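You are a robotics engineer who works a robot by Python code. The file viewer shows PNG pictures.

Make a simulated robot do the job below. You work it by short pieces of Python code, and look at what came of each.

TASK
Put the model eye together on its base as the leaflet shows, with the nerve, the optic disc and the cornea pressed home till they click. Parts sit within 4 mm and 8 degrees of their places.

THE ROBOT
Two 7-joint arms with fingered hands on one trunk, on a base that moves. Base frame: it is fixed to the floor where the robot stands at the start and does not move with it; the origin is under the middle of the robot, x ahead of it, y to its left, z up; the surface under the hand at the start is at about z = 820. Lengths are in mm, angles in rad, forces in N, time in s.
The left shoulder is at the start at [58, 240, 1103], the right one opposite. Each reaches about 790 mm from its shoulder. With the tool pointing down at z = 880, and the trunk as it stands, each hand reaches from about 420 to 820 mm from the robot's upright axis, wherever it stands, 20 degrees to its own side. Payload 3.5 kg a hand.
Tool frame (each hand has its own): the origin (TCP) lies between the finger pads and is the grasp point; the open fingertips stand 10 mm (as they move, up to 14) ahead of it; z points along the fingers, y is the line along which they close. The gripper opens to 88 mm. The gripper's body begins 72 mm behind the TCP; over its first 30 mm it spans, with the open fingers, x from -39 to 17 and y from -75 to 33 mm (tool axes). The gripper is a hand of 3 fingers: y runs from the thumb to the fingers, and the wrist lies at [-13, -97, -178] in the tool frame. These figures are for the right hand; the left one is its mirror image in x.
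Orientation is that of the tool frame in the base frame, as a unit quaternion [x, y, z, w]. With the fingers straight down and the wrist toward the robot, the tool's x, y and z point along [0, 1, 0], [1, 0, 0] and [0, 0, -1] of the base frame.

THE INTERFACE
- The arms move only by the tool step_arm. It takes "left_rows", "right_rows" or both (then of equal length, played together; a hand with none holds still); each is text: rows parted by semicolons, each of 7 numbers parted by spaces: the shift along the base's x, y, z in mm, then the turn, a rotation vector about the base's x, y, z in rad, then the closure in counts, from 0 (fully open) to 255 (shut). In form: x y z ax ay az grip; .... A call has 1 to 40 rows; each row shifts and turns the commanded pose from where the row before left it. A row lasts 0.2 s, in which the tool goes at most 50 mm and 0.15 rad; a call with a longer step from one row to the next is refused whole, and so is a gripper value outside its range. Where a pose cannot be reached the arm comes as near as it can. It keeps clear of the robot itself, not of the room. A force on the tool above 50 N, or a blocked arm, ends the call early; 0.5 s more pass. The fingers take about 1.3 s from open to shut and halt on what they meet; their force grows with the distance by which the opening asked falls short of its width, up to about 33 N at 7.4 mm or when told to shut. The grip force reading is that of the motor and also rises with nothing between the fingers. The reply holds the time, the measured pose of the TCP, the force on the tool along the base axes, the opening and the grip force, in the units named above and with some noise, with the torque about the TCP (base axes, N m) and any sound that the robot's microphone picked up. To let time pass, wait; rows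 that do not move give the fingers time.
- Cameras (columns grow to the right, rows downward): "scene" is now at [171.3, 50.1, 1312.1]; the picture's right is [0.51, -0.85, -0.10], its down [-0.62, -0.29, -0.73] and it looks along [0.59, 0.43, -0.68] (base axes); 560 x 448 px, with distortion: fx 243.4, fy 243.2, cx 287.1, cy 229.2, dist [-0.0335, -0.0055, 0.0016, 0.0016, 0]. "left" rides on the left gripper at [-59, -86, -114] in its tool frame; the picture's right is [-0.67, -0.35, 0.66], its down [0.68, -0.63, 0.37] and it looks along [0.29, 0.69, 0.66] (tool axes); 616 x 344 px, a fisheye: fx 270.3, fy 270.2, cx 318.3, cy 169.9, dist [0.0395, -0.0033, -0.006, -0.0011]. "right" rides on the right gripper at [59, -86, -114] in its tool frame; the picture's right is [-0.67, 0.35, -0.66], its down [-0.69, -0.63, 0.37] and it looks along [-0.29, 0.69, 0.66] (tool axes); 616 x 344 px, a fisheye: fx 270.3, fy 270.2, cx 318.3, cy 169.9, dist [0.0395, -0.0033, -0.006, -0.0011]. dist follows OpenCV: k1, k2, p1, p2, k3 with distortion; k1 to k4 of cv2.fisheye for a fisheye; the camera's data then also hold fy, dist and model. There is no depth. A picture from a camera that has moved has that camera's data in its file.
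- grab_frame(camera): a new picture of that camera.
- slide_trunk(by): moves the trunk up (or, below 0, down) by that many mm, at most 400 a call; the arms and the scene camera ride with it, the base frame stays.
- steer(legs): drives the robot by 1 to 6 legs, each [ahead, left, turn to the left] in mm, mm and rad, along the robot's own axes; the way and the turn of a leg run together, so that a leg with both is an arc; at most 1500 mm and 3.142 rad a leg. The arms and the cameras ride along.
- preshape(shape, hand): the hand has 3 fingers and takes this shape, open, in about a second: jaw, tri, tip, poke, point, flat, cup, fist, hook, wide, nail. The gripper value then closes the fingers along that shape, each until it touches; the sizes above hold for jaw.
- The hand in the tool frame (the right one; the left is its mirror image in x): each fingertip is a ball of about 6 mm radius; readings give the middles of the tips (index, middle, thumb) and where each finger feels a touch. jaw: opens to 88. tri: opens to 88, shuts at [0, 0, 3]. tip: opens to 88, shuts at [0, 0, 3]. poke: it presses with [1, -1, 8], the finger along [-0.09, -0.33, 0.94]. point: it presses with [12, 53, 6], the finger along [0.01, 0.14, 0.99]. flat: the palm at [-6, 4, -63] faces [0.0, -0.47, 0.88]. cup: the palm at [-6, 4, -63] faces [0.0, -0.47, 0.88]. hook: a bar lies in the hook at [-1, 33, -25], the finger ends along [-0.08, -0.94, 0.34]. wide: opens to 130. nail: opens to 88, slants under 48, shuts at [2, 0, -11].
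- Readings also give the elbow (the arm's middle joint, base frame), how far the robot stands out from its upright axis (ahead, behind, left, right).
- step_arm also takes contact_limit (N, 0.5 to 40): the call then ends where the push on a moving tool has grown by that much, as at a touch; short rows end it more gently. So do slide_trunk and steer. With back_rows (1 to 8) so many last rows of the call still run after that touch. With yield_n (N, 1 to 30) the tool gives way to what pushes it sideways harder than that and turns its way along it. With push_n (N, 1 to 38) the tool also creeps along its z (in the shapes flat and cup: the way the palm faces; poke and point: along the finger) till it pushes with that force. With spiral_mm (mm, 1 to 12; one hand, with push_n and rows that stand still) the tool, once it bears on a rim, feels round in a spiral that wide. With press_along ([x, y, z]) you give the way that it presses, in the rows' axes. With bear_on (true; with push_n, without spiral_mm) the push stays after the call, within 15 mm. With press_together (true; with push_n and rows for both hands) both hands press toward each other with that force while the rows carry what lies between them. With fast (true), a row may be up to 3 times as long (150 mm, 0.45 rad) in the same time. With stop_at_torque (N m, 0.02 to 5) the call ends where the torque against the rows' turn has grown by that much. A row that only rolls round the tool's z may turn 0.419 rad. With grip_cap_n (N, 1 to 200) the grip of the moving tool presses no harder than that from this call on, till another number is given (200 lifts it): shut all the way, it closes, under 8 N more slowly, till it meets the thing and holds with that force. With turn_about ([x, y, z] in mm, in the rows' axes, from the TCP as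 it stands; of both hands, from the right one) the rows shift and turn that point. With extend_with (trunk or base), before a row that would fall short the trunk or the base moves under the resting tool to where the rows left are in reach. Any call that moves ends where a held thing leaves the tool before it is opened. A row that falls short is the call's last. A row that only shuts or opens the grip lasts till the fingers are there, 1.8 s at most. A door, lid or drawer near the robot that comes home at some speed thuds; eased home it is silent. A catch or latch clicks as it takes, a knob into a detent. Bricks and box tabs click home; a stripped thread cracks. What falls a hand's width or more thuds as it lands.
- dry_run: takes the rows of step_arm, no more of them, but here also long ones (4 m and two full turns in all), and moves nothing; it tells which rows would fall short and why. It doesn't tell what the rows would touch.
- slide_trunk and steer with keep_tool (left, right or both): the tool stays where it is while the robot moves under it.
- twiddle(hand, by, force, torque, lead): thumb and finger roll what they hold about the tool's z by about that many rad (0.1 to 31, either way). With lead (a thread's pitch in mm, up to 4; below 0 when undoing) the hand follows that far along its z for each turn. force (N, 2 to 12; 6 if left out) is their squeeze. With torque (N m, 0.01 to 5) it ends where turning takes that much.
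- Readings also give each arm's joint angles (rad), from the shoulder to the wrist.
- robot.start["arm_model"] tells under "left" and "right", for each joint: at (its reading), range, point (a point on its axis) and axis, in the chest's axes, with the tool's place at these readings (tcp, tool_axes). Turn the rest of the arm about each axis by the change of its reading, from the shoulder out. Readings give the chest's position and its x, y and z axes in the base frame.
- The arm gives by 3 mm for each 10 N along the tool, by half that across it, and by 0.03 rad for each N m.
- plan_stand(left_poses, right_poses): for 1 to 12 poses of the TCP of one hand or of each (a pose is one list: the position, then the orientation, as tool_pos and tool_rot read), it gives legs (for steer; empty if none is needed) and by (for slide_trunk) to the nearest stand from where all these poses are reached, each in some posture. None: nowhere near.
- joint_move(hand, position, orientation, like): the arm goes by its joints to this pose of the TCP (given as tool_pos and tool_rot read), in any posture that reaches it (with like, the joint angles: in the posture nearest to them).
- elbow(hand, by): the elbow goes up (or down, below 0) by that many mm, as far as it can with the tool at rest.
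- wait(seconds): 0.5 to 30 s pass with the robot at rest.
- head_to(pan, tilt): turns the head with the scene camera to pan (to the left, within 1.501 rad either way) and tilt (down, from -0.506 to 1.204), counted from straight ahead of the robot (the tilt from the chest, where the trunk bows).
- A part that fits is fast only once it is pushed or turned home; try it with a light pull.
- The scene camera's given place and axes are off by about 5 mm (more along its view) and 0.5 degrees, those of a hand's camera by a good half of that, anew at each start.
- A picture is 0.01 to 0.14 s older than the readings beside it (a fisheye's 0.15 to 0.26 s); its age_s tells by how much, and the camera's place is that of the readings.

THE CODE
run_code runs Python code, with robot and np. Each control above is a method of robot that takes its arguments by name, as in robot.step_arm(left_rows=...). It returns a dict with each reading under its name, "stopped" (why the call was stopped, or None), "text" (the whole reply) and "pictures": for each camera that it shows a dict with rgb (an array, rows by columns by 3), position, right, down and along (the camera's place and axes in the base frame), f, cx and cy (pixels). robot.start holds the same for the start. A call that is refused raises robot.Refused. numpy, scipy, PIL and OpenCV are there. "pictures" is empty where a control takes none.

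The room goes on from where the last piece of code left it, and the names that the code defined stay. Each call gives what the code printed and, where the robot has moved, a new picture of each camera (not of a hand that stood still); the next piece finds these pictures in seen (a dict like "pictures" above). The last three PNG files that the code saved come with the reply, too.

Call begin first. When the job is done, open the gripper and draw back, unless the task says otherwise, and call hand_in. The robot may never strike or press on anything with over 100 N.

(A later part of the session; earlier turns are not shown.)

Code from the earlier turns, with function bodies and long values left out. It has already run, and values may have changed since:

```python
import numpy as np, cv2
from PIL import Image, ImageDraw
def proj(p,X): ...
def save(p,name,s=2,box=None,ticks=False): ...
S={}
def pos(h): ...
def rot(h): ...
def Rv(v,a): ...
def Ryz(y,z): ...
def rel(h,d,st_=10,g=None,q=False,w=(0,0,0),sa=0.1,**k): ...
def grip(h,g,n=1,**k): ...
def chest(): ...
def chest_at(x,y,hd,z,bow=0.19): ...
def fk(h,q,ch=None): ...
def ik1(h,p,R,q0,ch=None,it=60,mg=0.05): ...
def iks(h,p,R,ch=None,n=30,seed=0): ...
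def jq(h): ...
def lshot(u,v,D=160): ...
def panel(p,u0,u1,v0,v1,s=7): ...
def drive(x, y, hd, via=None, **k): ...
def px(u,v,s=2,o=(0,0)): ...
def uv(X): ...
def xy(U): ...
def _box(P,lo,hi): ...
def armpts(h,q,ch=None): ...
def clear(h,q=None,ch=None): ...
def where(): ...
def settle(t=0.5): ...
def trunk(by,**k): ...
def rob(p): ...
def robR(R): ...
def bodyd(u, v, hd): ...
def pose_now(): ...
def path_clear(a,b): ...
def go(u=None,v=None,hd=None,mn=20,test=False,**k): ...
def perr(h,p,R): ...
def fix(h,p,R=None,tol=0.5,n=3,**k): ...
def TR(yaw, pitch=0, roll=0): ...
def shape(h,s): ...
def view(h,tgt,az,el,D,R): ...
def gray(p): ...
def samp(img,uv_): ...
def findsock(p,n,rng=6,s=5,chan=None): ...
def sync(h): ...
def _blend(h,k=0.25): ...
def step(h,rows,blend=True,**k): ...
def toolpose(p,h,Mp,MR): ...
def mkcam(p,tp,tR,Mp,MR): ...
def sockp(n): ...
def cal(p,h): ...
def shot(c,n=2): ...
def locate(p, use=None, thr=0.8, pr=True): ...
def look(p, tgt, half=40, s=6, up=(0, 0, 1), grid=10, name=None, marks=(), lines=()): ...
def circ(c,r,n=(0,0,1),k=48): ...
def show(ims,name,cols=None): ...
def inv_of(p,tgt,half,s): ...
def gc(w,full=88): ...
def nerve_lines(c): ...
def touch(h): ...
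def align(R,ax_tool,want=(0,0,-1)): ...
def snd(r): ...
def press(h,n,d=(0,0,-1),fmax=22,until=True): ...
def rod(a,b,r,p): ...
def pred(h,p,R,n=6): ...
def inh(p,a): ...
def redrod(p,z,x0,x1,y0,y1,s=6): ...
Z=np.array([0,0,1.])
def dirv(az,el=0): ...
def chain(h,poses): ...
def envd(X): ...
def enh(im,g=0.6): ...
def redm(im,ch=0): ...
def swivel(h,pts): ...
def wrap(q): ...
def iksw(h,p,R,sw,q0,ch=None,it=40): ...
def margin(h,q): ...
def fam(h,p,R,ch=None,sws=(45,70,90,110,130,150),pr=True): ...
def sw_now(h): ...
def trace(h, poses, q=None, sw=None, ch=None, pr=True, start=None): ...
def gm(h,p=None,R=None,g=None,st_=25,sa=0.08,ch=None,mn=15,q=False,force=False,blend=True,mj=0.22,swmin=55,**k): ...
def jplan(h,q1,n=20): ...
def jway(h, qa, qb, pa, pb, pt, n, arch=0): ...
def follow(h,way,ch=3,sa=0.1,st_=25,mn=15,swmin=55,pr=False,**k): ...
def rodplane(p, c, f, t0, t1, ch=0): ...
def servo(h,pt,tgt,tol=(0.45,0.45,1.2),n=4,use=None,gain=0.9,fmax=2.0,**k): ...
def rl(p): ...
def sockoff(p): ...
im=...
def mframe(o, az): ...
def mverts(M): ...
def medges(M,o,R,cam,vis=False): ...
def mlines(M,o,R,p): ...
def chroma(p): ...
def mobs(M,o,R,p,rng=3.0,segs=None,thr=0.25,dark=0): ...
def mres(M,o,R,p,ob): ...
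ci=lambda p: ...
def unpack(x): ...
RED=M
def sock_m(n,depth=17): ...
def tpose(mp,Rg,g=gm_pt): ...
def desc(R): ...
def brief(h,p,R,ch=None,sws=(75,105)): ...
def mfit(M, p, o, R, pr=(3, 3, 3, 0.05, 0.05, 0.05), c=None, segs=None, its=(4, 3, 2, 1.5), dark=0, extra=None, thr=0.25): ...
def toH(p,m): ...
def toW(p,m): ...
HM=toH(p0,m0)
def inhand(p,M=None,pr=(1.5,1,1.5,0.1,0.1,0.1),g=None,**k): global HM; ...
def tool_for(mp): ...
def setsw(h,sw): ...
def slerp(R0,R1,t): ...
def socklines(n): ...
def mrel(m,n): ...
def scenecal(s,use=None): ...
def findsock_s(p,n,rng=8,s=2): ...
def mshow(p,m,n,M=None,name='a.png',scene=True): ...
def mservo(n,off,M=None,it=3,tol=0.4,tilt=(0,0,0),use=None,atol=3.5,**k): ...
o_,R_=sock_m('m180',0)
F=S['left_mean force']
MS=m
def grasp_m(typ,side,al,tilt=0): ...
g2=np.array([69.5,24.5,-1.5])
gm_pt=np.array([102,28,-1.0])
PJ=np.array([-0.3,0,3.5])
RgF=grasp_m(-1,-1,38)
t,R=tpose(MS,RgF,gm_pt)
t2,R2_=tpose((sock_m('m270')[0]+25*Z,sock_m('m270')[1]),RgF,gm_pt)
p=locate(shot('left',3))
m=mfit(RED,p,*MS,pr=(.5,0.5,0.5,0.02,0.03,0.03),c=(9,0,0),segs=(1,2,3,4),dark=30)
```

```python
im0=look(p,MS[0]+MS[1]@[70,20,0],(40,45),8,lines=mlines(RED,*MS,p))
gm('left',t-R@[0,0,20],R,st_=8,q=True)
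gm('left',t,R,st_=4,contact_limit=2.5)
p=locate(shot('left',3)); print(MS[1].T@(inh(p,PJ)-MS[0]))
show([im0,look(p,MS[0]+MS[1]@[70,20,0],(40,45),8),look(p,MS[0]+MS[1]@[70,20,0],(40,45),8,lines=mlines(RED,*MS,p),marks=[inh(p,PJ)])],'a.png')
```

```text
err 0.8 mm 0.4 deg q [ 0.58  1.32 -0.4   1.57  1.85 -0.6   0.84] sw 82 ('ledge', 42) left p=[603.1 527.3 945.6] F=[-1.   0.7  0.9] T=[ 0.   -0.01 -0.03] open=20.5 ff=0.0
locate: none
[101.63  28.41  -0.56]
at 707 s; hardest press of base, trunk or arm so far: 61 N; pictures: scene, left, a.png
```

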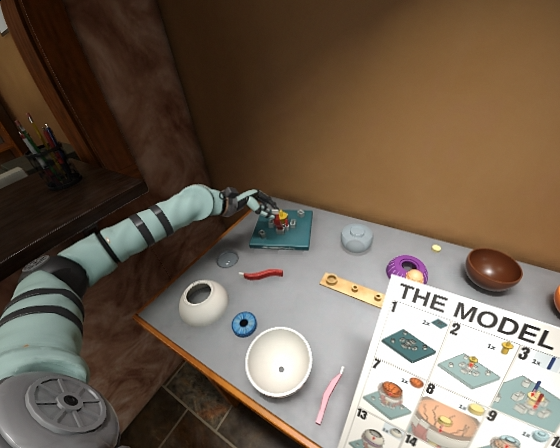

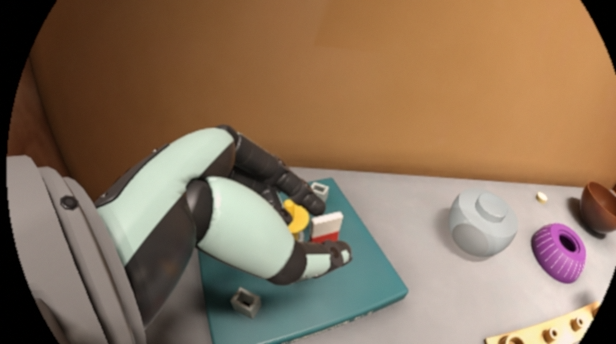

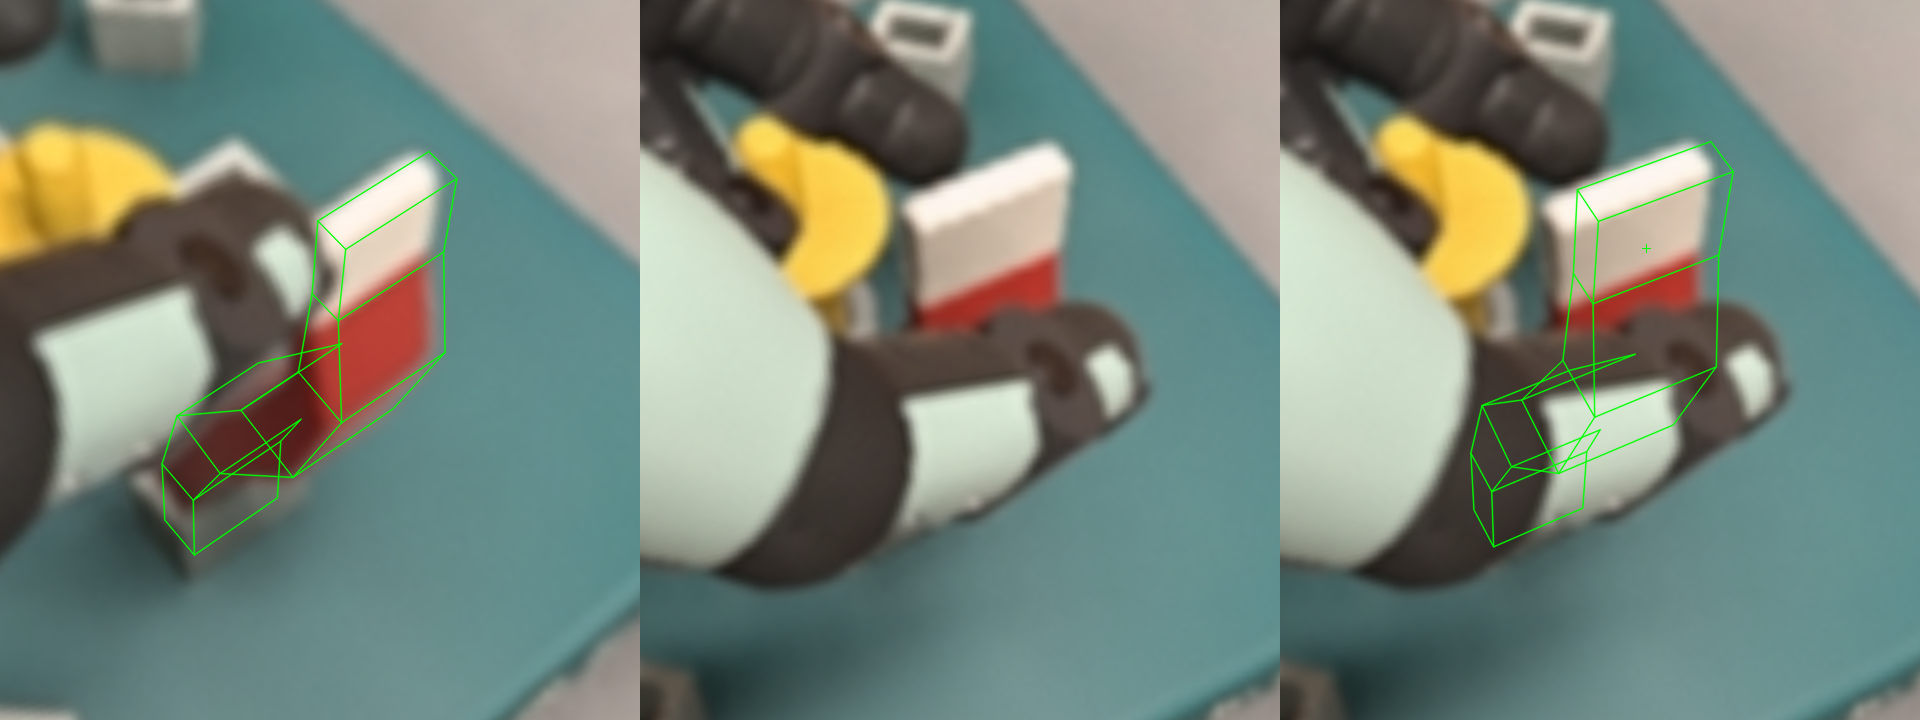

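```python
import os,time,inspect
print(sorted(f for f in os.listdir('.') if f.endswith('.png'))[:80])
s=shot('scene',2); l=shot('left',2)
save(s,'a.png',2); save(l,'b.png',2)
where()
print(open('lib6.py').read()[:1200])
```

```text
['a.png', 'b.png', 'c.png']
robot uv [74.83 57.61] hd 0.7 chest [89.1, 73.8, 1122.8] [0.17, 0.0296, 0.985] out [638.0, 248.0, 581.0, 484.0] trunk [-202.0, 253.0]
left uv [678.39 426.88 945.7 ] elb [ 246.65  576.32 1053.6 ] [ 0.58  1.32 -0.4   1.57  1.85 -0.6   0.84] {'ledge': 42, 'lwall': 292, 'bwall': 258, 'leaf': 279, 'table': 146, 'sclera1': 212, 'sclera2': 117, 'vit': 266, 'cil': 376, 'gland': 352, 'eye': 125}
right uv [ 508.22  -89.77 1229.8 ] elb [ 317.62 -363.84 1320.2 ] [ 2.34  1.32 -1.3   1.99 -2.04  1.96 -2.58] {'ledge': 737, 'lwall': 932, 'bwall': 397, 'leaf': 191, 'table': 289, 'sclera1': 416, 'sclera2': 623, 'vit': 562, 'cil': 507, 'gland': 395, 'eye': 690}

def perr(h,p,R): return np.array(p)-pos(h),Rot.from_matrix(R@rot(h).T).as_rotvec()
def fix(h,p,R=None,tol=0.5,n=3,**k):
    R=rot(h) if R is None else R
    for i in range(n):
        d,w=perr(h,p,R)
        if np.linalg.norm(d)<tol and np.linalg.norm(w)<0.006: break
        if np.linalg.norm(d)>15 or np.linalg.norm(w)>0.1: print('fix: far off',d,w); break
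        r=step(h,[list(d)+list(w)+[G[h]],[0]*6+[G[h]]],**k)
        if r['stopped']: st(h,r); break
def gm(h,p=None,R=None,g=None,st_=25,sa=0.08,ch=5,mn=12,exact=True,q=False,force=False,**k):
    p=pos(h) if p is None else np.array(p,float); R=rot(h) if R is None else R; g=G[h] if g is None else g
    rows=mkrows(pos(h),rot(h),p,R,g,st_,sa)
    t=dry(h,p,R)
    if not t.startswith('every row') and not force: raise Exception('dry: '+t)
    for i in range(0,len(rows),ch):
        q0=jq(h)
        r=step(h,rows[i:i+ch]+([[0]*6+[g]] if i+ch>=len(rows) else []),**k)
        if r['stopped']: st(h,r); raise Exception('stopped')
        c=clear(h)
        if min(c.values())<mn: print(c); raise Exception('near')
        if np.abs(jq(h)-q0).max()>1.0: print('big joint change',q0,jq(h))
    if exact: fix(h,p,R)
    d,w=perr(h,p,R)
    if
at 708 s; hardest press of base, trunk or arm so far: 61 N; pictures: scene, a.png, b.png
```

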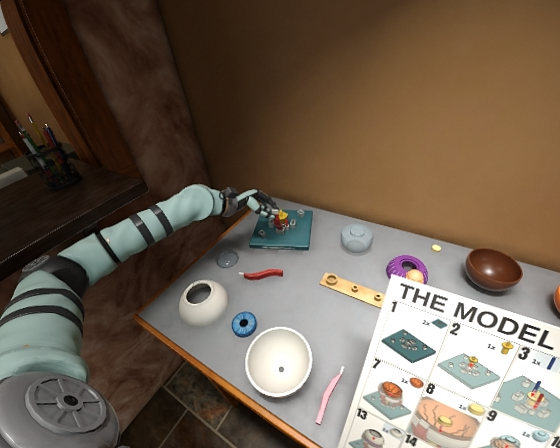

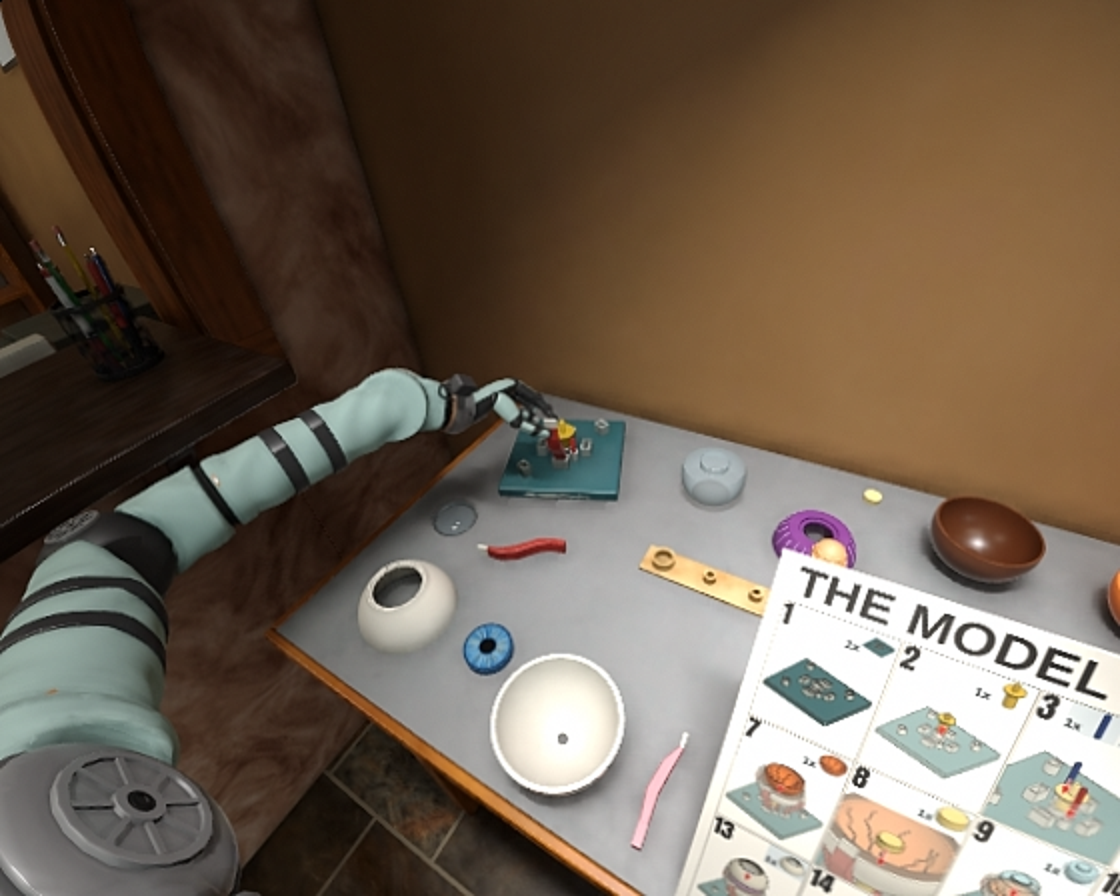

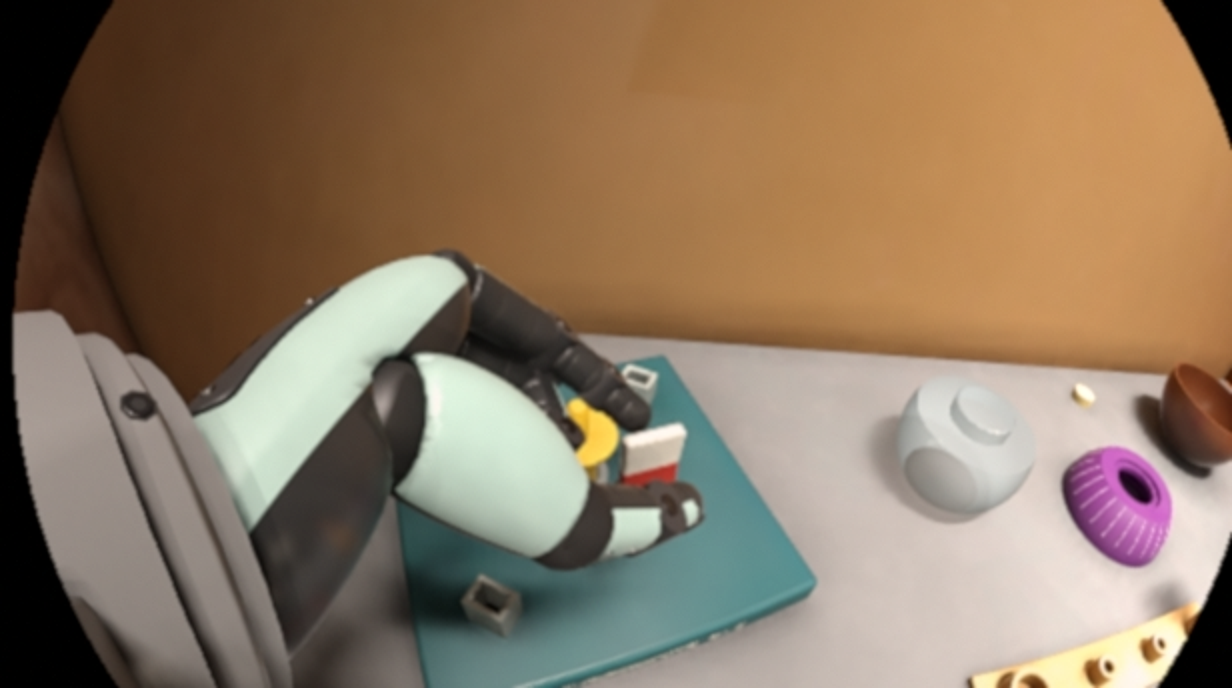

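```python
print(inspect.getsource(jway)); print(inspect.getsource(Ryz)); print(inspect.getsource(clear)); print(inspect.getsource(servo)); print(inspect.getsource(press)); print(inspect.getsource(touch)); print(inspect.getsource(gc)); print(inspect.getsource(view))
im=save(l,None,2)
for typ,col in((-1,(0,255,0)),(1,(0,255,255))):
    for side in(1,-1):
        for al in(0,20,38,55,70,90):
            Rg=grasp_m(typ,side,al); ft=Rg.T@(np.zeros(3)-gm_pt)+PJ
            u=proj(l,l['tp']+l['tR']@ft)*2
            cv2.circle(im,(int(u[0]),int(u[1])),5,col,1); cv2.putText(im,'%s%s%d'%('N' if typ<0 else 'P','f' if side<0 else '',al),(int(u[0])+6,int(u[1])),0,.45,col,1)
Image.fromarray(im).save('a.png')
for n in('m180','m270','m90','m0'):
    for typ in(-1,1):
        for side,al in((1,38),(1,60),(1,90),(-1,70),(-1,55)):
            t_,R_=tpose(sock_m(n,17),grasp_m(typ,side,al))
            o=[x for x in fam('left',t_,R_,None,sws=(80,110),pr=False) if x[3]>0.15 and x[4][1]>10]
            if o: 
                print(n,'N' if typ<0 else 'P',side,al,desc(R_))
                for b,sw,q,m,c in o: print('      b%+d sw%d'%(b,sw),q,'m %.2f'%m,c)
```

```text
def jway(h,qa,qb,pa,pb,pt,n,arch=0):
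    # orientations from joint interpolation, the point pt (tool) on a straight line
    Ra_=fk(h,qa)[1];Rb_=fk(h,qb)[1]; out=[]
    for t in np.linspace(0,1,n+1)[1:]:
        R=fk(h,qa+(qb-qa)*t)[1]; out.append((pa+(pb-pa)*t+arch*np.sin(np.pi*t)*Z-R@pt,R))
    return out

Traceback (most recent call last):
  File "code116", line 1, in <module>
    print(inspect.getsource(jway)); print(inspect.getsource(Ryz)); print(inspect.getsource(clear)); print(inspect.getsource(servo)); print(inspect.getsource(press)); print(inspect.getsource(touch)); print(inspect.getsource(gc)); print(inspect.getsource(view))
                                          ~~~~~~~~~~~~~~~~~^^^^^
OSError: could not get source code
at 708 s; hardest press of base, trunk or arm so far: 61 N; pictures: none, as the robot has not moved
```

```python
im=save(l,None,2)
for typ,col in((-1,(0,255,0)),(1,(0,255,255))):
    for side in(1,-1):
        for al in(0,20,38,55,70,90):
            Rg=grasp_m(typ,side,al); ft=Rg.T@(np.zeros(3)-gm_pt)+PJ
            u=proj(l,l['tp']+l['tR']@ft)*2
            cv2.circle(im,(int(u[0]),int(u[1])),5,col,1); cv2.putText(im,'%s%s%d'%('N' if typ<0 else 'P','f' if side<0 else '',al),(int(u[0])+6,int(u[1])),0,.45,col,1)
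Image.fromarray(im).save('a.png')
for n in('m180','m270','m90','m0'):
    for typ in(-1,1):
        for side,al in((1,38),(1,60),(1,90),(-1,70),(-1,55)):
            t_,R_=tpose(sock_m(n,17),grasp_m(typ,side,al))
            o=[x for x in fam('left',t_,R_,None,sws=(80,110),pr=False) if x[3]>0.15 and x[4][1]>10]
            if o: 
                print(n,'N' if typ<0 else 'P',side,al,desc(R_))
                for b,sw,q,m,c in o: print('      b%+d sw%d'%(b,sw),q,'m %.2f'%m,c)
```

```text
m180 N 1 38 y az 30 z az 120 el -38
      b-1 sw80 [ 1.3   0.84 -1.02  1.38  1.24 -2.42  1.53] m 0.45 ('vit', 91)
      b-1 sw110 [ 1.66  0.92 -1.64  1.38  1.5  -2.1   1.63] m 0.76 ('vit', 91)
      b+1 sw80 [ 1.3   0.84 -1.02  1.38  2.54  2.41  2.82] m 0.18 ('vit', 91)
m180 N 1 60 y az 30 z az 120 el -60
      b-1 sw80 [ 1.27  1.01 -0.93  1.51  1.33 -2.11  1.53] m 0.76 ('eye', 133)
      b-1 sw110 [ 1.71  1.11 -1.64  1.52  1.5  -1.72  1.6 ] m 0.93 ('eye', 133)
      b+1 sw110 [ 1.71  1.11 -1.64  1.52 -2.7   1.72 -2.6 ] m 0.16 ('eye', 133)
m180 N 1 90 y az 30 z az 120 el -90
      b-1 sw80 [ 1.1   1.21 -0.75  1.61  1.39 -1.57  1.44] m 0.90 ('ledge', 84)
      b-1 sw110 [ 1.69  1.36 -1.64  1.63  1.48 -1.14  1.5 ] m 0.89 ('ledge', 135)
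      b+1 sw80 [ 1.1   1.22 -0.75  1.61 -2.68  1.57 -2.63] m 0.18 ('ledge', 84)
      b+1 sw110 [ 1.69  1.36 -1.64  1.63 -2.28  1.14 -2.26] m 0.59 ('ledge', 135)
m180 N -1 70 y az 30 z az -60 el -70
      b-1 sw80 [ 0.91  1.3  -0.59  1.62  1.47 -1.19  1.32] m 0.90 ('ledge', 60)
      b-1 sw110 [ 1.57  1.49 -1.58  1.64  1.54 -0.74  1.36] m 0.88 ('ledge', 110)
      b+1 sw80 [ 0.91  1.3  -0.59  1.62 -2.33  1.19 -2.48] m 0.53 ('ledge', 60)
      b+1 sw110 [ 1.57  1.49 -1.58  1.64 -1.98  0.73 -2.16] m 0.84 ('ledge', 110)
m180 N -1 55 y az 30 z az -60 el -55
      b-1 sw80 [ 0.76  1.31 -0.49  1.59  1.58 -0.92  1.18] m 0.93 ('ledge', 50)
      b-1 sw110 [ 1.4   1.54 -1.47  1.61  1.74 -0.45  1.11] m 0.90 ('ledge', 90)
      b+1 sw80 [ 0.76  1.31 -0.49  1.59 -2.05  0.92 -2.45] m 0.55 ('ledge', 50)
      b+1 sw110 [ 1.4   1.54 -1.47  1.61 -1.63  0.45 -2.26] m 0.74 ('ledge', 90)
m270 N -1 70 y az 120 z az 30 el -70
      b+1 sw110 [ 1.72  0.62 -1.63  0.66 -2.61  2.01 -1.38] m 0.25 ('bwall', 53)
m270 N -1 55 y az 120 z az 30 el -55
      b-1 sw80 [ 1.44  0.7  -1.06  1.03  1.36 -2.27 -2.85] m 0.15 ('bwall', 87)
      b-1 sw110 [ 1.7   0.76 -1.63  1.03  1.66 -1.97 -2.83] m 0.17 ('bwall', 87)
m270 P -1 70 y az -60 z az 30 el -70
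      b-1 sw80 [ 1.37  1.   -0.95  0.88  2.23 -1.26 -0.95] m 0.64 ('eye', 110)
      b-1 sw110 [ 1.63  1.06 -1.6   0.89  2.71 -1.02 -1.19] m 0.15 ('eye', 110)
      b+1 sw80 [ 1.37  1.   -0.95  0.88 -1.61  1.26  1.49] m 0.84 ('eye', 110)
      b+1 sw110 [ 1.63  1.06 -1.6   0.89 -0.98  1.02  1.41] m 0.85 ('eye', 110)
m270 P -1 55 y az -60 z az 30 el -55
      b-1 sw80 [ 1.19  1.11 -0.84  1.22  1.9  -0.94 -0.95] m 0.96 ('eye', 103)
      b-1 sw110 [ 1.59  1.21 -1.59  1.23  2.37 -0.59 -1.24] m 0.49 ('eye', 103)
      b+1 sw80 [ 1.19  1.11 -0.84  1.22 -1.73  0.94  1.69] m 1.13 ('eye', 103)
      b+1 sw110 [ 1.59  1.21 -1.59  1.23 -1.07  0.59  1.6 ] m 0.97 ('eye', 103)
m90 N 1 38 y az -60 z az 30 el -38
      b-1 sw80 [ 0.72  1.3  -0.46  1.41  1.93 -0.69 -1.4 ] m 0.93 ('ledge', 50)
      b-1 sw110 [ 1.26  1.52 -1.37  1.43  2.64 -0.33 -1.96] m 0.22 ('ledge', 77)
      b+1 sw80 [ 0.72  1.3  -0.46  1.41 -1.57  0.69  1.39] m 1.11 ('ledge', 50)
      b+1 sw110 [ 1.27  1.52 -1.38  1.43 -0.65  0.33  1.  ] m 1.05 ('ledge', 77)
m90 N 1 60 y az -60 z az 30 el -60
      b-1 sw80 [ 1.06  1.25 -0.7   1.08  2.25 -1.17 -1.2 ] m 0.61 ('ledge', 75)
      b+1 sw80 [ 1.06  1.25 -0.7   1.08 -1.53  1.17  1.3 ] m 1.04 ('ledge', 74)
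      b+1 sw110 [ 1.48  1.38 -1.52  1.09 -0.86  0.89  1.16] m 1.04 ('ledge', 79)
m90 P 1 38 y az 120 z az 30 el -38
      b-1 sw80 [ 1.09  1.04 -0.87  1.49  1.01 -2.12 -2.77] m 0.23 ('eye', 88)
      b-1 sw110 [ 1.53  1.16 -1.6   1.5   1.26 -1.87 -2.57] m 0.43 ('eye', 88)
      b+1 sw80 [ 1.09  1.04 -0.87  1.49  2.69  2.12 -1.09] m 0.17 ('eye', 88)
m90 P 1 60 y az 120 z az 30 el -60
      b+1 sw110 [ 1.64  1.09 -1.61  1.25 -2.71  1.87 -1.05] m 0.15 ('eye', 101)
m0 P 1 38 y az 30 z az -60 el -38
      b-1 sw80 [ 1.24  0.98 -0.88  0.51  2.53 -0.92  0.23] m 0.34 ('eye', 88)
      b+1 sw110 [ 1.39  1.03 -1.49  0.52 -0.44  0.83  2.74] m 0.26 ('eye', 88)
m0 P 1 60 y az 30 z az -60 el -60
      b-1 sw80 [ 1.32  1.01 -0.92  0.69  1.94 -0.95  0.59] m 0.66 ('eye', 101)
      b-1 sw110 [ 1.53  1.07 -1.56  0.7   2.46 -0.75  0.42] m 0.40 ('eye', 101)
m0 P 1 90 y az 30 z az -60 el -90
      b-1 sw80 [ 1.45  0.9  -1.    0.7   1.44 -1.23  0.85] m 0.67 ('bwall', 103)
      b-1 sw110 [ 1.65  0.95 -1.61  0.71  1.83 -1.01  0.84] m 0.67 ('bwall', 103)
      b+1 sw110 [ 1.65  0.95 -1.61  0.71 -1.85  1.01 -2.84] m 0.16 ('bwall', 103)
m0 P -1 70 y az 30 z az 120 el -70
      b-1 sw80 [ 1.52  0.74 -1.04  0.58  1.19 -1.39  0.87] m 0.54 ('bwall', 89)
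      b-1 sw110 [ 1.67  0.78 -1.62  0.58  1.6  -1.23  0.91] m 0.55 ('bwall', 89)
m0 P -1 55 y az 30 z az 120 el -55
      b-1 sw80 [ 1.59  0.54 -1.08  0.28  0.98 -1.38  0.77] m 0.24 ('bwall', 79)
      b-1 sw110 [ 1.66  0.56 -1.61  0.28  1.45 -1.31  0.8 ] m 0.25 ('bwall', 79)
at 708 s; hardest press of base, trunk or arm so far: 61 N; pictures: a.png
```

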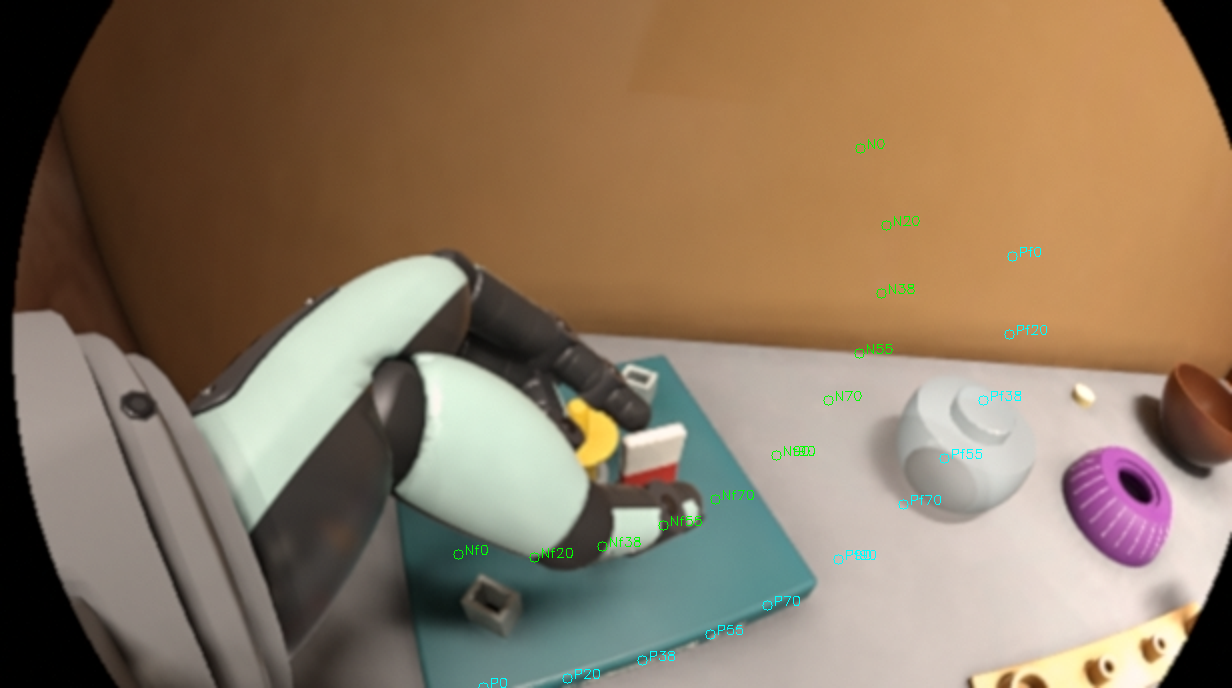

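```python
for al in(5,15,25):
    for n in('m180','m270'):
        t_,R_=tpose(sock_m(n,17),grasp_m(-1,-1,al)); print(n,al,t_,end=' '); brief('left',t_,R_,sws=(80,100,120))
print(S['text'])
```

```text
m180 5 [607.01 529.78 944.66] y az 30 z az -60 el -5
    b-1 sw100 [ 0.71  1.33 -0.86  1.35 -2.5  -0.6  -0.59] m 0.36 ('sclera2', 45)
    b-1 sw120 [ 1.08  1.42 -1.48  1.36 -1.94 -0.78 -0.84] m 0.92 ('sclera2', 51)
    b+1 sw80 [ 0.51  1.16 -0.43  1.34 -0.34  0.56  2.73] m 0.27 ('sclera2', 36)
    b+1 sw100 [ 0.71  1.33 -0.86  1.35  0.33  0.6   2.25] m 0.75 ('sclera2', 45)
    b+1 sw120 [ 1.08  1.42 -1.48  1.36  0.8   0.78  1.89] m 1.08 ('sclera2', 51)
m270 5 [692.2  503.55 944.66] y az 120 z az 30 el -5
    b-1 sw80 [ 1.17  0.67 -1.12  1.24  0.52 -2.18 -2.23] m 0.68 ('vit', 52)
    b-1 sw100 [ 1.37  0.73 -1.49  1.24  0.86 -2.21 -1.99] m 0.65 ('vit', 52)
    b-1 sw120 [ 1.58  0.7  -1.86  1.24  1.13 -2.14 -1.83] m 0.70 ('vit', 52)
    b+1 sw80 [ 1.17  0.67 -1.12  1.24  2.13  2.18 -0.62] m 0.68 ('vit', 52)
    b+1 sw100 [ 1.37  0.73 -1.49  1.24  2.43  2.21 -0.42] m 0.43 ('vit', 52)
m180 15 [607.04 529.73 945.27] y az 30 z az -60 el -15
    b-1 sw80 [ 0.52  1.21 -0.4   1.4   2.68 -0.5   0.17] m 0.18 ('ledge', 52)
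    b-1 sw120 [ 1.18  1.48 -1.53  1.43 -2.1  -0.6  -0.87] m 0.76 ('ledge', 64)
    b+1 sw100 [ 0.73  1.39 -0.85  1.42  0.09  0.45  2.49] m 0.51 ('ledge', 43)
    b+1 sw120 [ 1.18  1.48 -1.53  1.43  0.73  0.6   1.97] m 1.03 ('ledge', 64)
m270 15 [692.25 503.58 945.27] y az 120 z az 30 el -15
    b-1 sw80 [ 1.21  0.71 -1.1   1.29  0.7  -2.21 -2.34] m 0.66 ('vit', 67)
    b-1 sw100 [ 1.42  0.77 -1.47  1.29  1.   -2.18 -2.14] m 0.68 ('vit', 67)
    b-1 sw120 [ 1.64  0.75 -1.86  1.29  1.22 -2.05 -2.  ] m 0.71 ('vit', 67)
    b+1 sw80 [ 1.21  0.71 -1.1   1.29  2.28  2.21 -0.76] m 0.58 ('vit', 67)
    b+1 sw100 [ 1.42  0.77 -1.47  1.29  2.61  2.18 -0.52] m 0.25 ('vit', 67)
m180 25 [607.12 529.59 945.86] y az 30 z az -60 el -25
    b-1 sw80 [ 0.55  1.25 -0.39  1.46  2.26 -0.52  0.52] m 0.60 ('ledge', 48)
    b-1 sw120 [ 1.3   1.52 -1.62  1.49 -2.33 -0.42 -0.82] m 0.54 ('ledge', 75)
    b+1 sw80 [ 0.55  1.25 -0.39  1.46 -1.15  0.52 -2.89] m 0.11 ('ledge', 48)
    b+1 sw120 [ 1.3   1.52 -1.62  1.49  0.6   0.42  2.11] m 0.89 ('ledge', 75)
m270 25 [692.39 503.66 945.86] y az 120 z az 30 el -25
    b-1 sw80 [ 1.26  0.73 -1.08  1.29  0.88 -2.23 -2.46] m 0.54 ('vit', 82)
    b-1 sw100 [ 1.47  0.79 -1.46  1.3   1.14 -2.14 -2.29] m 0.71 ('vit', 82)
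    b-1 sw120 [ 1.69  0.78 -1.85  1.3   1.33 -1.97 -2.2 ] m 0.71 ('vit', 82)
    b+1 sw80 [ 1.26  0.73 -1.08  1.29  2.44  2.23 -0.9 ] m 0.42 ('vit', 82)
taken
at 708 s; hardest press of base, trunk or arm so far: 61 N; pictures: none, as the robot has not moved
```

```python
h='left'
rel(h,[-1.2,2.2,0],st_=3,q=True)
grip(h,gc(12)); 
p=locate(shot('left',2)); c=MS[0]+MS[1]@gm_pt
show([enh(look(p,c,35,8),0.8),enh(look(p,c,35,8,lines=mlines(RED,*MS,p)),0.8)],'a.png')
print(S['left_fingertips'],touch(h))
```

```text
left p=[602.1 530.  944.6] F=[ 0.3  0.4 -0.5] T=[ 0.03 -0.01 -0.03] open=9.1 ff=0.0
locate ['p2'] shift [-0.04 -0.57 -0.16] [-0.02  0.    0.  ] rms px 0.05
[[-1.2, 12.5, 3.2], [7.3, -3.4, -40.0], [-0.1, -12.2, 3.0]] []
at 710 s; hardest press of base, trunk or arm so far: 61 N; pictures: scene, left, a.png
```

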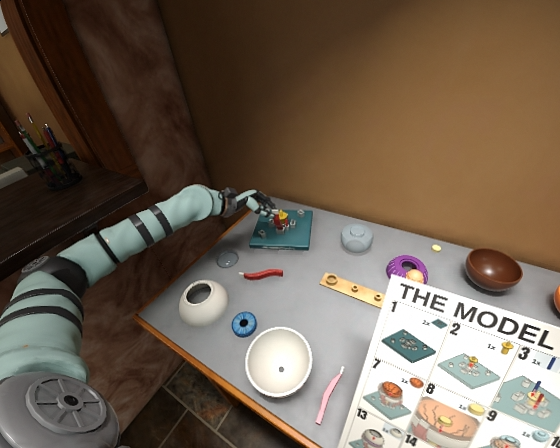

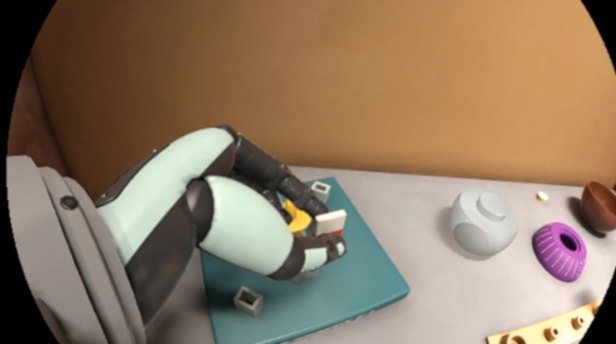

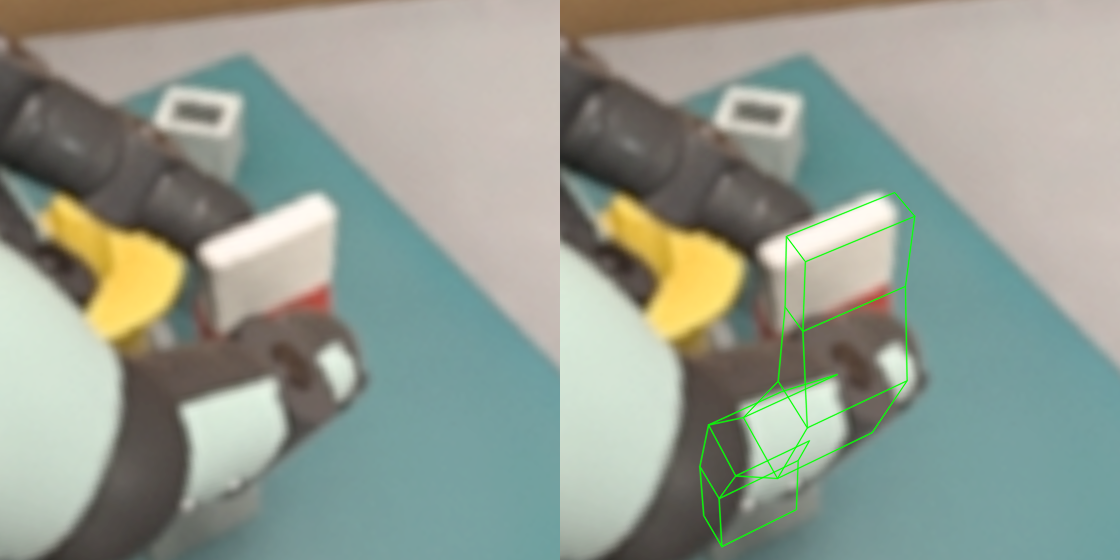

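```python
rel(h,1.5*dirv(30),st_=3,q=True)
r=grip(h,255,grip_cap_n=8); r=grip(h,255,n=2)
print([l for l in r['text'].split('\n') if 'touch' in l or 'tips' in l])
p0=locate(shot('left',2))
r=rel(h,[0,0,8],st_=2); r=rel(h,[0,0,16],st_=4)
print([l for l in r['text'].split('\n') if 'touch' in l or 'tips' in l])
p=locate(shot('left',2))
gm_pt=np.array([102,28,-1.]); 
HM=(RgF.T@(-gm_pt)+PJ,RgF.T); HM0=HM
m=toW(p,HM); c=m[0]+m[1]@[50,15,0]
show([enh(look(p,c,35,8),0.8),enh(look(p,c,35,8,lines=mlines(RED,*m,p)),0.8)],'a.png')
```

```text
left p=[602.4 530.9 945.7] F=[ 0.2 -0.3  0.4] T=[ 0.01 -0.01 -0.01] open=1.9 ff=8.6
left p=[602.5 530.9 945.7] F=[ 0.   0.3 -0.6] T=[-0.02  0.03  0.01] open=1.7 ff=8.0
['left_fingertips: [[-1.3, 6.1, 3.4], [7.2, -3.2, -47.3], [-0.1, -6.5, 1.6]]', 'left_touch: [[-1.1, 2.6, 2.8], -, [0.1, -1.8, 2.5]]', 'right_fingertips: [[4.3, -4.3, -48.1], [-8.1, -6.5, -47.9], [16.8, 14.3, -15.8]]']
locate ['p2'] shift [0.22 0.09 0.12] [ 0.   -0.01 -0.  ] rms px 0.02
left p=[602.4 530.9 953.6] F=[0.3 0.4 0.1] T=[ 0.    0.01 -0.01] open=1.5 ff=7.8
left p=[602.6 530.3 969.8] F=[0.1 0.  0.7] T=[-0.03  0.   -0.01] open=1.5 ff=8.2
['left_fingertips: [[-1.3, 6.1, 3.4], [7.3, -1.5, -49.2], [-0.1, -6.5, 1.6]]', 'left_touch: [[-1.0, 2.4, 2.8], -, [0.0, -1.6, 2.3]]', 'right_fingertips: [[4.3, -4.3, -48.1], [-8.1, -6.5, -47.9], [16.8, 14.3, -15.8]]']
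locate ['p2'] shift [ 0.49 -0.55  0.07] [-0.02 -0.02 -0.01] rms px 0.06
at 716 s; hardest press of base, trunk or arm so far: 61 N; pictures: scene, left, a.png
```

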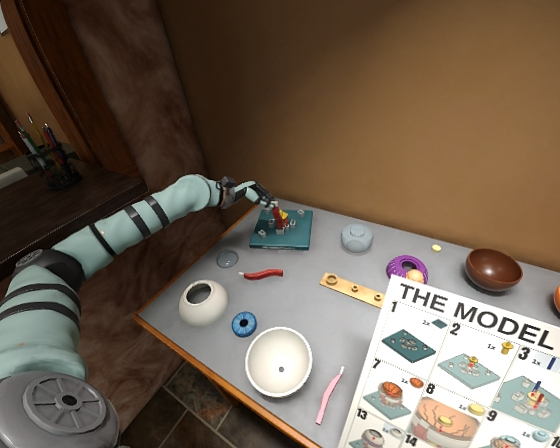

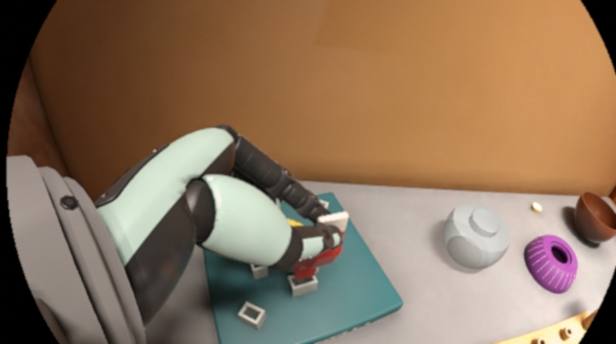

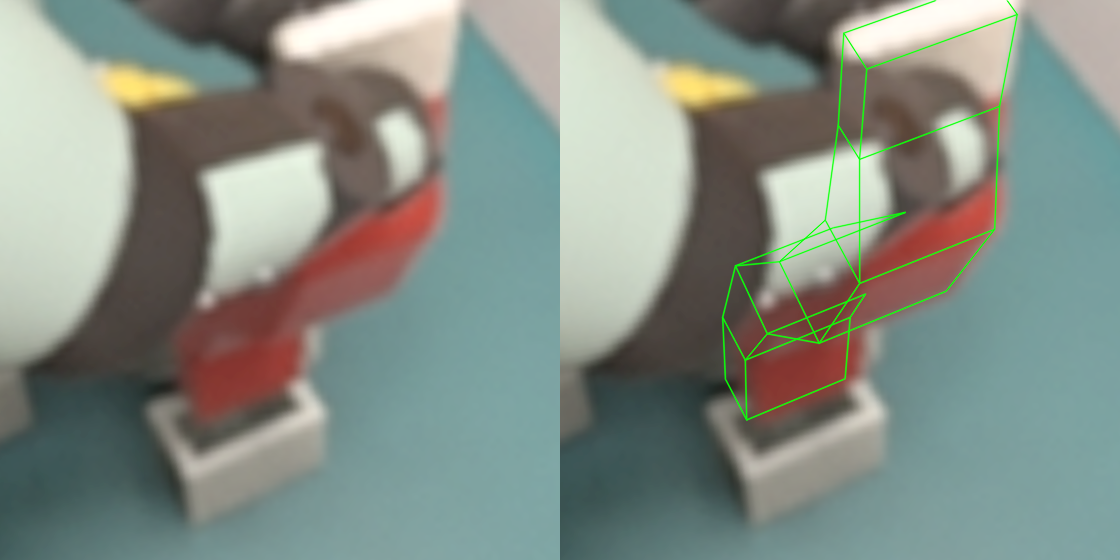

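```python
m=inhand(p,pr=(1,1,1.5,0.1,0.1,0.1),its=(4,3,2,1.5),dark=30); print(mrel(m,'m180'))
show([enh(look(p,c,35,8,lines=mlines(RED,*m,p),marks=[o[5] for o in mfit.ob]),0.8)],'a.png')
HMB=HM
gm(h,pos(h)+[0,0,70],q=True)
t1,R1=tool_for(sock_m('m270',-110)); print(t1); brief(h,t1,R1,sws=(85,100,115))
qa=jq(h); qb,e=iksw(h,t1,R1,sw_now(h),[1.57,0.83,-1.44,1.28,1.38,-2.15,-2.5]); print(qa,qb,e,sw_now(h))
way=jway(h,qa,qb,pos(h),t1,np.zeros(3),16)
trace(h,way)
```

```text
mfit n 69 rms 1.10 shift [-10.59  -1.29   1.08] rot [7.07 3.65 0.17]
   foot in tool [85.1  29.91 76.66] rot vs grasp [7.07 3.65 0.17] pinch [112.64  29.16  -1.55]
(array([-2.36, -4.33,  2.95]), array([5.54, 2.8 , 2.94]))
[ 690.57  501.7  1084.39]
y az 113 z az 22 el -42
    b-1 sw85 [ 1.59  0.92 -1.09  1.36  1.42 -2.33 -2.78] m 0.23 ('bwall', 134)
    b-1 sw100 [ 1.77  0.97 -1.42  1.36  1.53 -2.15 -2.75] m 0.25 ('bwall', 133)
    b-1 sw115 [ 1.97  0.97 -1.75  1.36  1.62 -1.94 -2.75] m 0.25 ('bwall', 133)
[ 0.71  1.45 -0.37  1.59  1.95 -0.76  0.98] [ 1.55  0.9  -1.02  1.35  1.39 -2.36 -2.79] 9.527548494711675e-05 81.50110363411784
    [ 0.89  1.44 -0.51  1.53  1.98 -0.88  0.74] (0.88, 5) ('ledge', 46) e 0.000
    [ 1.06  1.42 -0.63  1.48  1.99 -1.01  0.52] (0.87, 5) ('ledge', 46) e 0.000
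    [ 1.2   1.39 -0.74  1.44  1.99 -1.13  0.29] (0.86, 5) ('ledge', 46) e 0.000
    [ 1.32  1.35 -0.82  1.4   1.98 -1.24  0.07] (0.86, 5) ('ledge', 46) e 0.000
    [ 1.4   1.3  -0.88  1.38  1.97 -1.35 -0.15] (0.86, 5) ('ledge', 46) e 0.000
    [ 1.46  1.25 -0.92  1.37  1.94 -1.46 -0.37] (0.86, 5) ('ledge', 46) e 0.000
    [ 1.5   1.21 -0.94  1.36  1.91 -1.57 -0.59] (0.86, 5) ('ledge', 46) e 0.000
    [ 1.52  1.17 -0.96  1.37  1.88 -1.67 -0.81] (0.86, 5) ('ledge', 46) e 0.000
    [ 1.54  1.13 -0.97  1.38  1.84 -1.78 -1.03] (0.86, 5) ('ledge', 46) e 0.000
    [ 1.54  1.1  -0.97  1.39  1.8  -1.88 -1.26] (0.86, 5) ('ledge', 46) e 0.000
    [ 1.54  1.07 -0.98  1.4   1.76 -1.98 -1.5 ] (0.86, 5) ('ledge', 46) e 0.000
    [ 1.54  1.04 -0.98  1.41  1.71 -2.07 -1.74] (0.79, 6) ('ledge', 46) e 0.000
    [ 1.54  1.01 -0.99  1.41  1.65 -2.16 -1.99] (0.7, 6) ('ledge', 46) e 0.000
    [ 1.55  0.98 -1.    1.4   1.58 -2.24 -2.25] (0.62, 6) ('ledge', 46) e 0.000
    [ 1.55  0.94 -1.01  1.38  1.49 -2.31 -2.51] (0.49, 7) ('ledge', 46) e 0.000
    [ 1.55  0.9  -1.02  1.35  1.39 -2.36 -2.79] (0.21, 7) ('ledge', 46) e 0.000
at 717 s; hardest press of base, trunk or arm so far: 61 N; pictures: scene, left, a.png
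```

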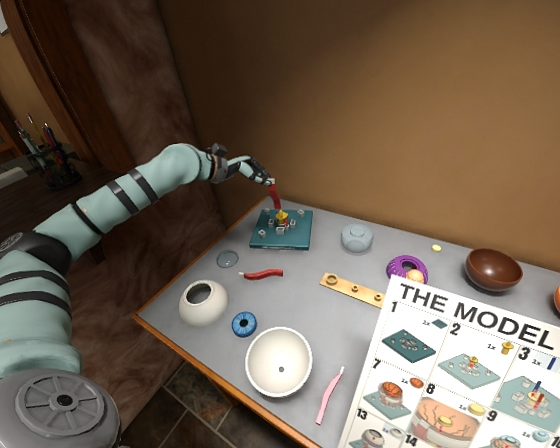

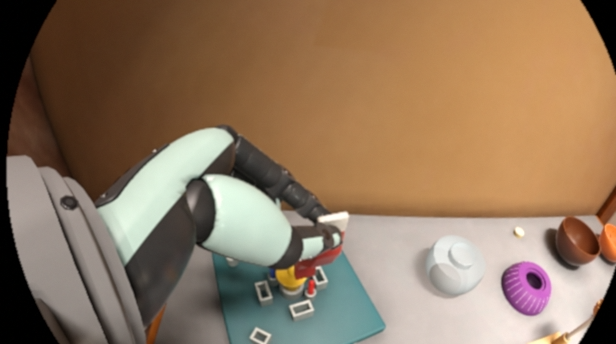

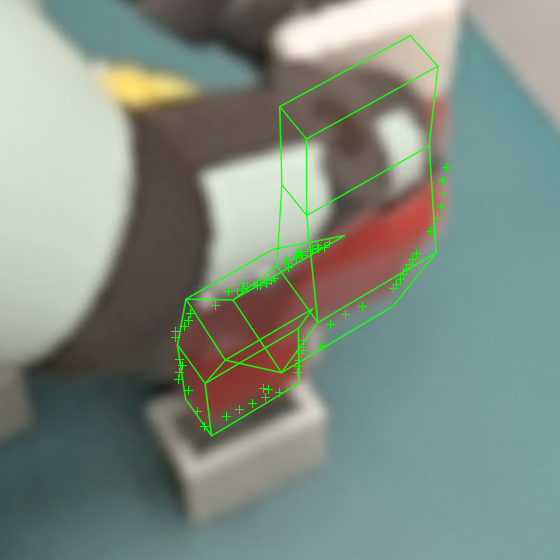

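```python
HM=HM0; pold=p
p=locate(shot('left',2)); m=toW(p,HM); c=m[0]+m[1]@[50,15,0]
s=shot('scene',3)
show([enh(look(p,c,35,7),0.8),enh(look(p,c,35,7,lines=mlines(RED,*m,p)),0.8),look(s,c,70,3.5,lines=mlines(RED,*m,s))],'a.png')
print(S['left_fingertips'],S['left_touch'],S['left_opening'])
```

```text
locate ['m90', 'm180'] shift [ 0.28 -0.23  0.21] [-0.01 -0.02 -0.01] rms px 0.10
[[-1.3, 6.1, 3.4], [7.3, -1.5, -49.2], [-0.1, -6.5, 1.6]] [[-0.9, 1.9, 2.8], None, [-0.7, -2.0, 1.6]] 1.5
at 718 s; hardest press of base, trunk or arm so far: 61 N; pictures: scene, a.png
```

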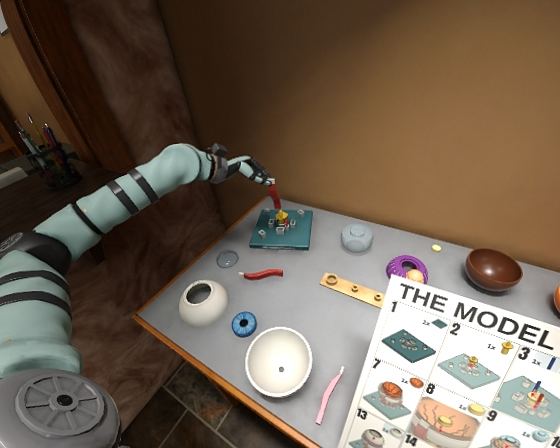

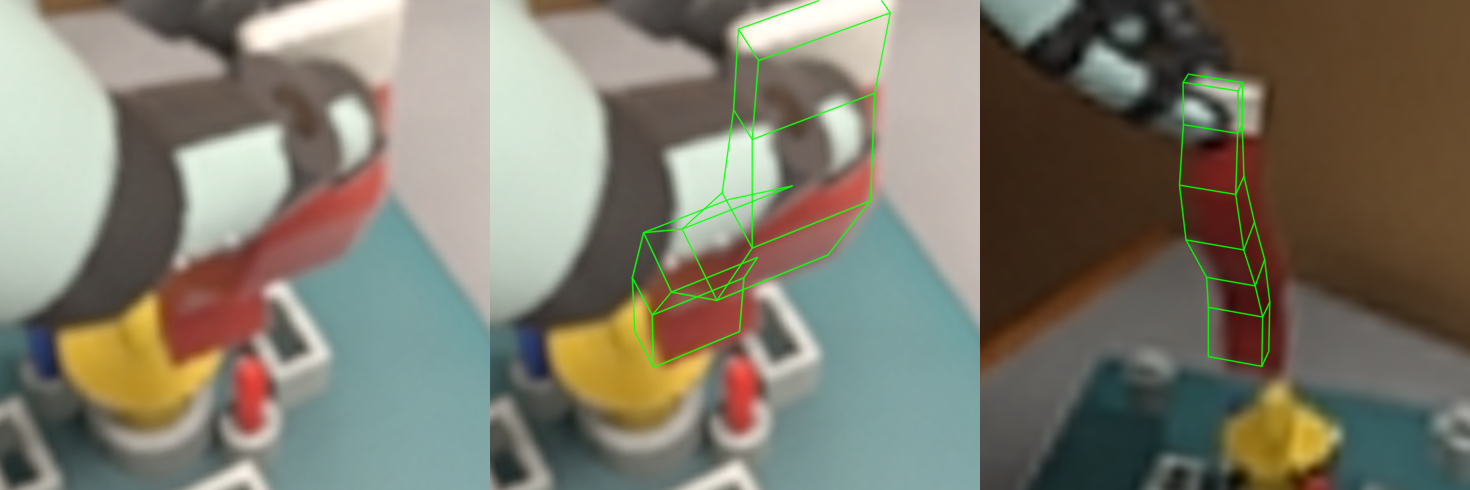

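```python
look(p,c,35,7)
OCC=np.array([look.inv(u,v) for u,v in[(-100,345),(60,330),(110,315),(160,285),(200,265),(250,245),(300,205),(345,178),(380,160),(388,120),(370,75),(330,58),(200,0),(-100,0)]],np.float32)
_mobs0=mobs
def mobs(M,o,R,p,**k):
    ob=_mobs0(M,o,R,p,**k)
    if OCC is None or p.get('h')!='left': return ob
    return [x for x in ob if cv2.pointPolygonTest(OCC,tuple(float(t) for t in proj(p,x[5])),True)<-2.0]
HM=HM0
m=inhand(p,pr=(0.5,0.5,0.7,0.05,0.05,0.05),its=(3,2,1.5),dark=30)
show([enh(look(p,c,35,8,lines=mlines(RED,*m,p),marks=[o[5] for o in mfit.ob]),0.8)],'a.png')
t1,R1=tool_for(sock_m('m270',-90)); print(t1); brief(h,t1,R1,sws=(85,100,115))
```

```text
mfit n 30 rms 0.19 shift [ 0.05 -0.21 -0.33] rot [-1.32  1.09 -0.6 ]
   foot in tool [78.23 27.09 68.98] rot vs grasp [-1.32  1.09 -0.6 ] pinch [101.94  28.2   -0.67]
[ 691.    502.52 1053.56]
y az 121 z az 32 el -39
    b-1 sw85 [ 1.56  0.82 -1.12  1.26  1.42 -2.45 -2.57] m 0.41 ('bwall', 122)
    b-1 sw100 [ 1.72  0.87 -1.42  1.26  1.55 -2.28 -2.54] m 0.46 ('bwall', 122)
    b-1 sw115 [ 1.89  0.87 -1.73  1.26  1.66 -2.09 -2.55] m 0.45 ('bwall', 122)
    b+1 sw85 [ 1.56  0.82 -1.12  1.26  2.67  2.45 -1.32] m 0.19 ('bwall', 122)
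at 718 s; hardest press of base, trunk or arm so far: 61 N; pictures: a.png
```

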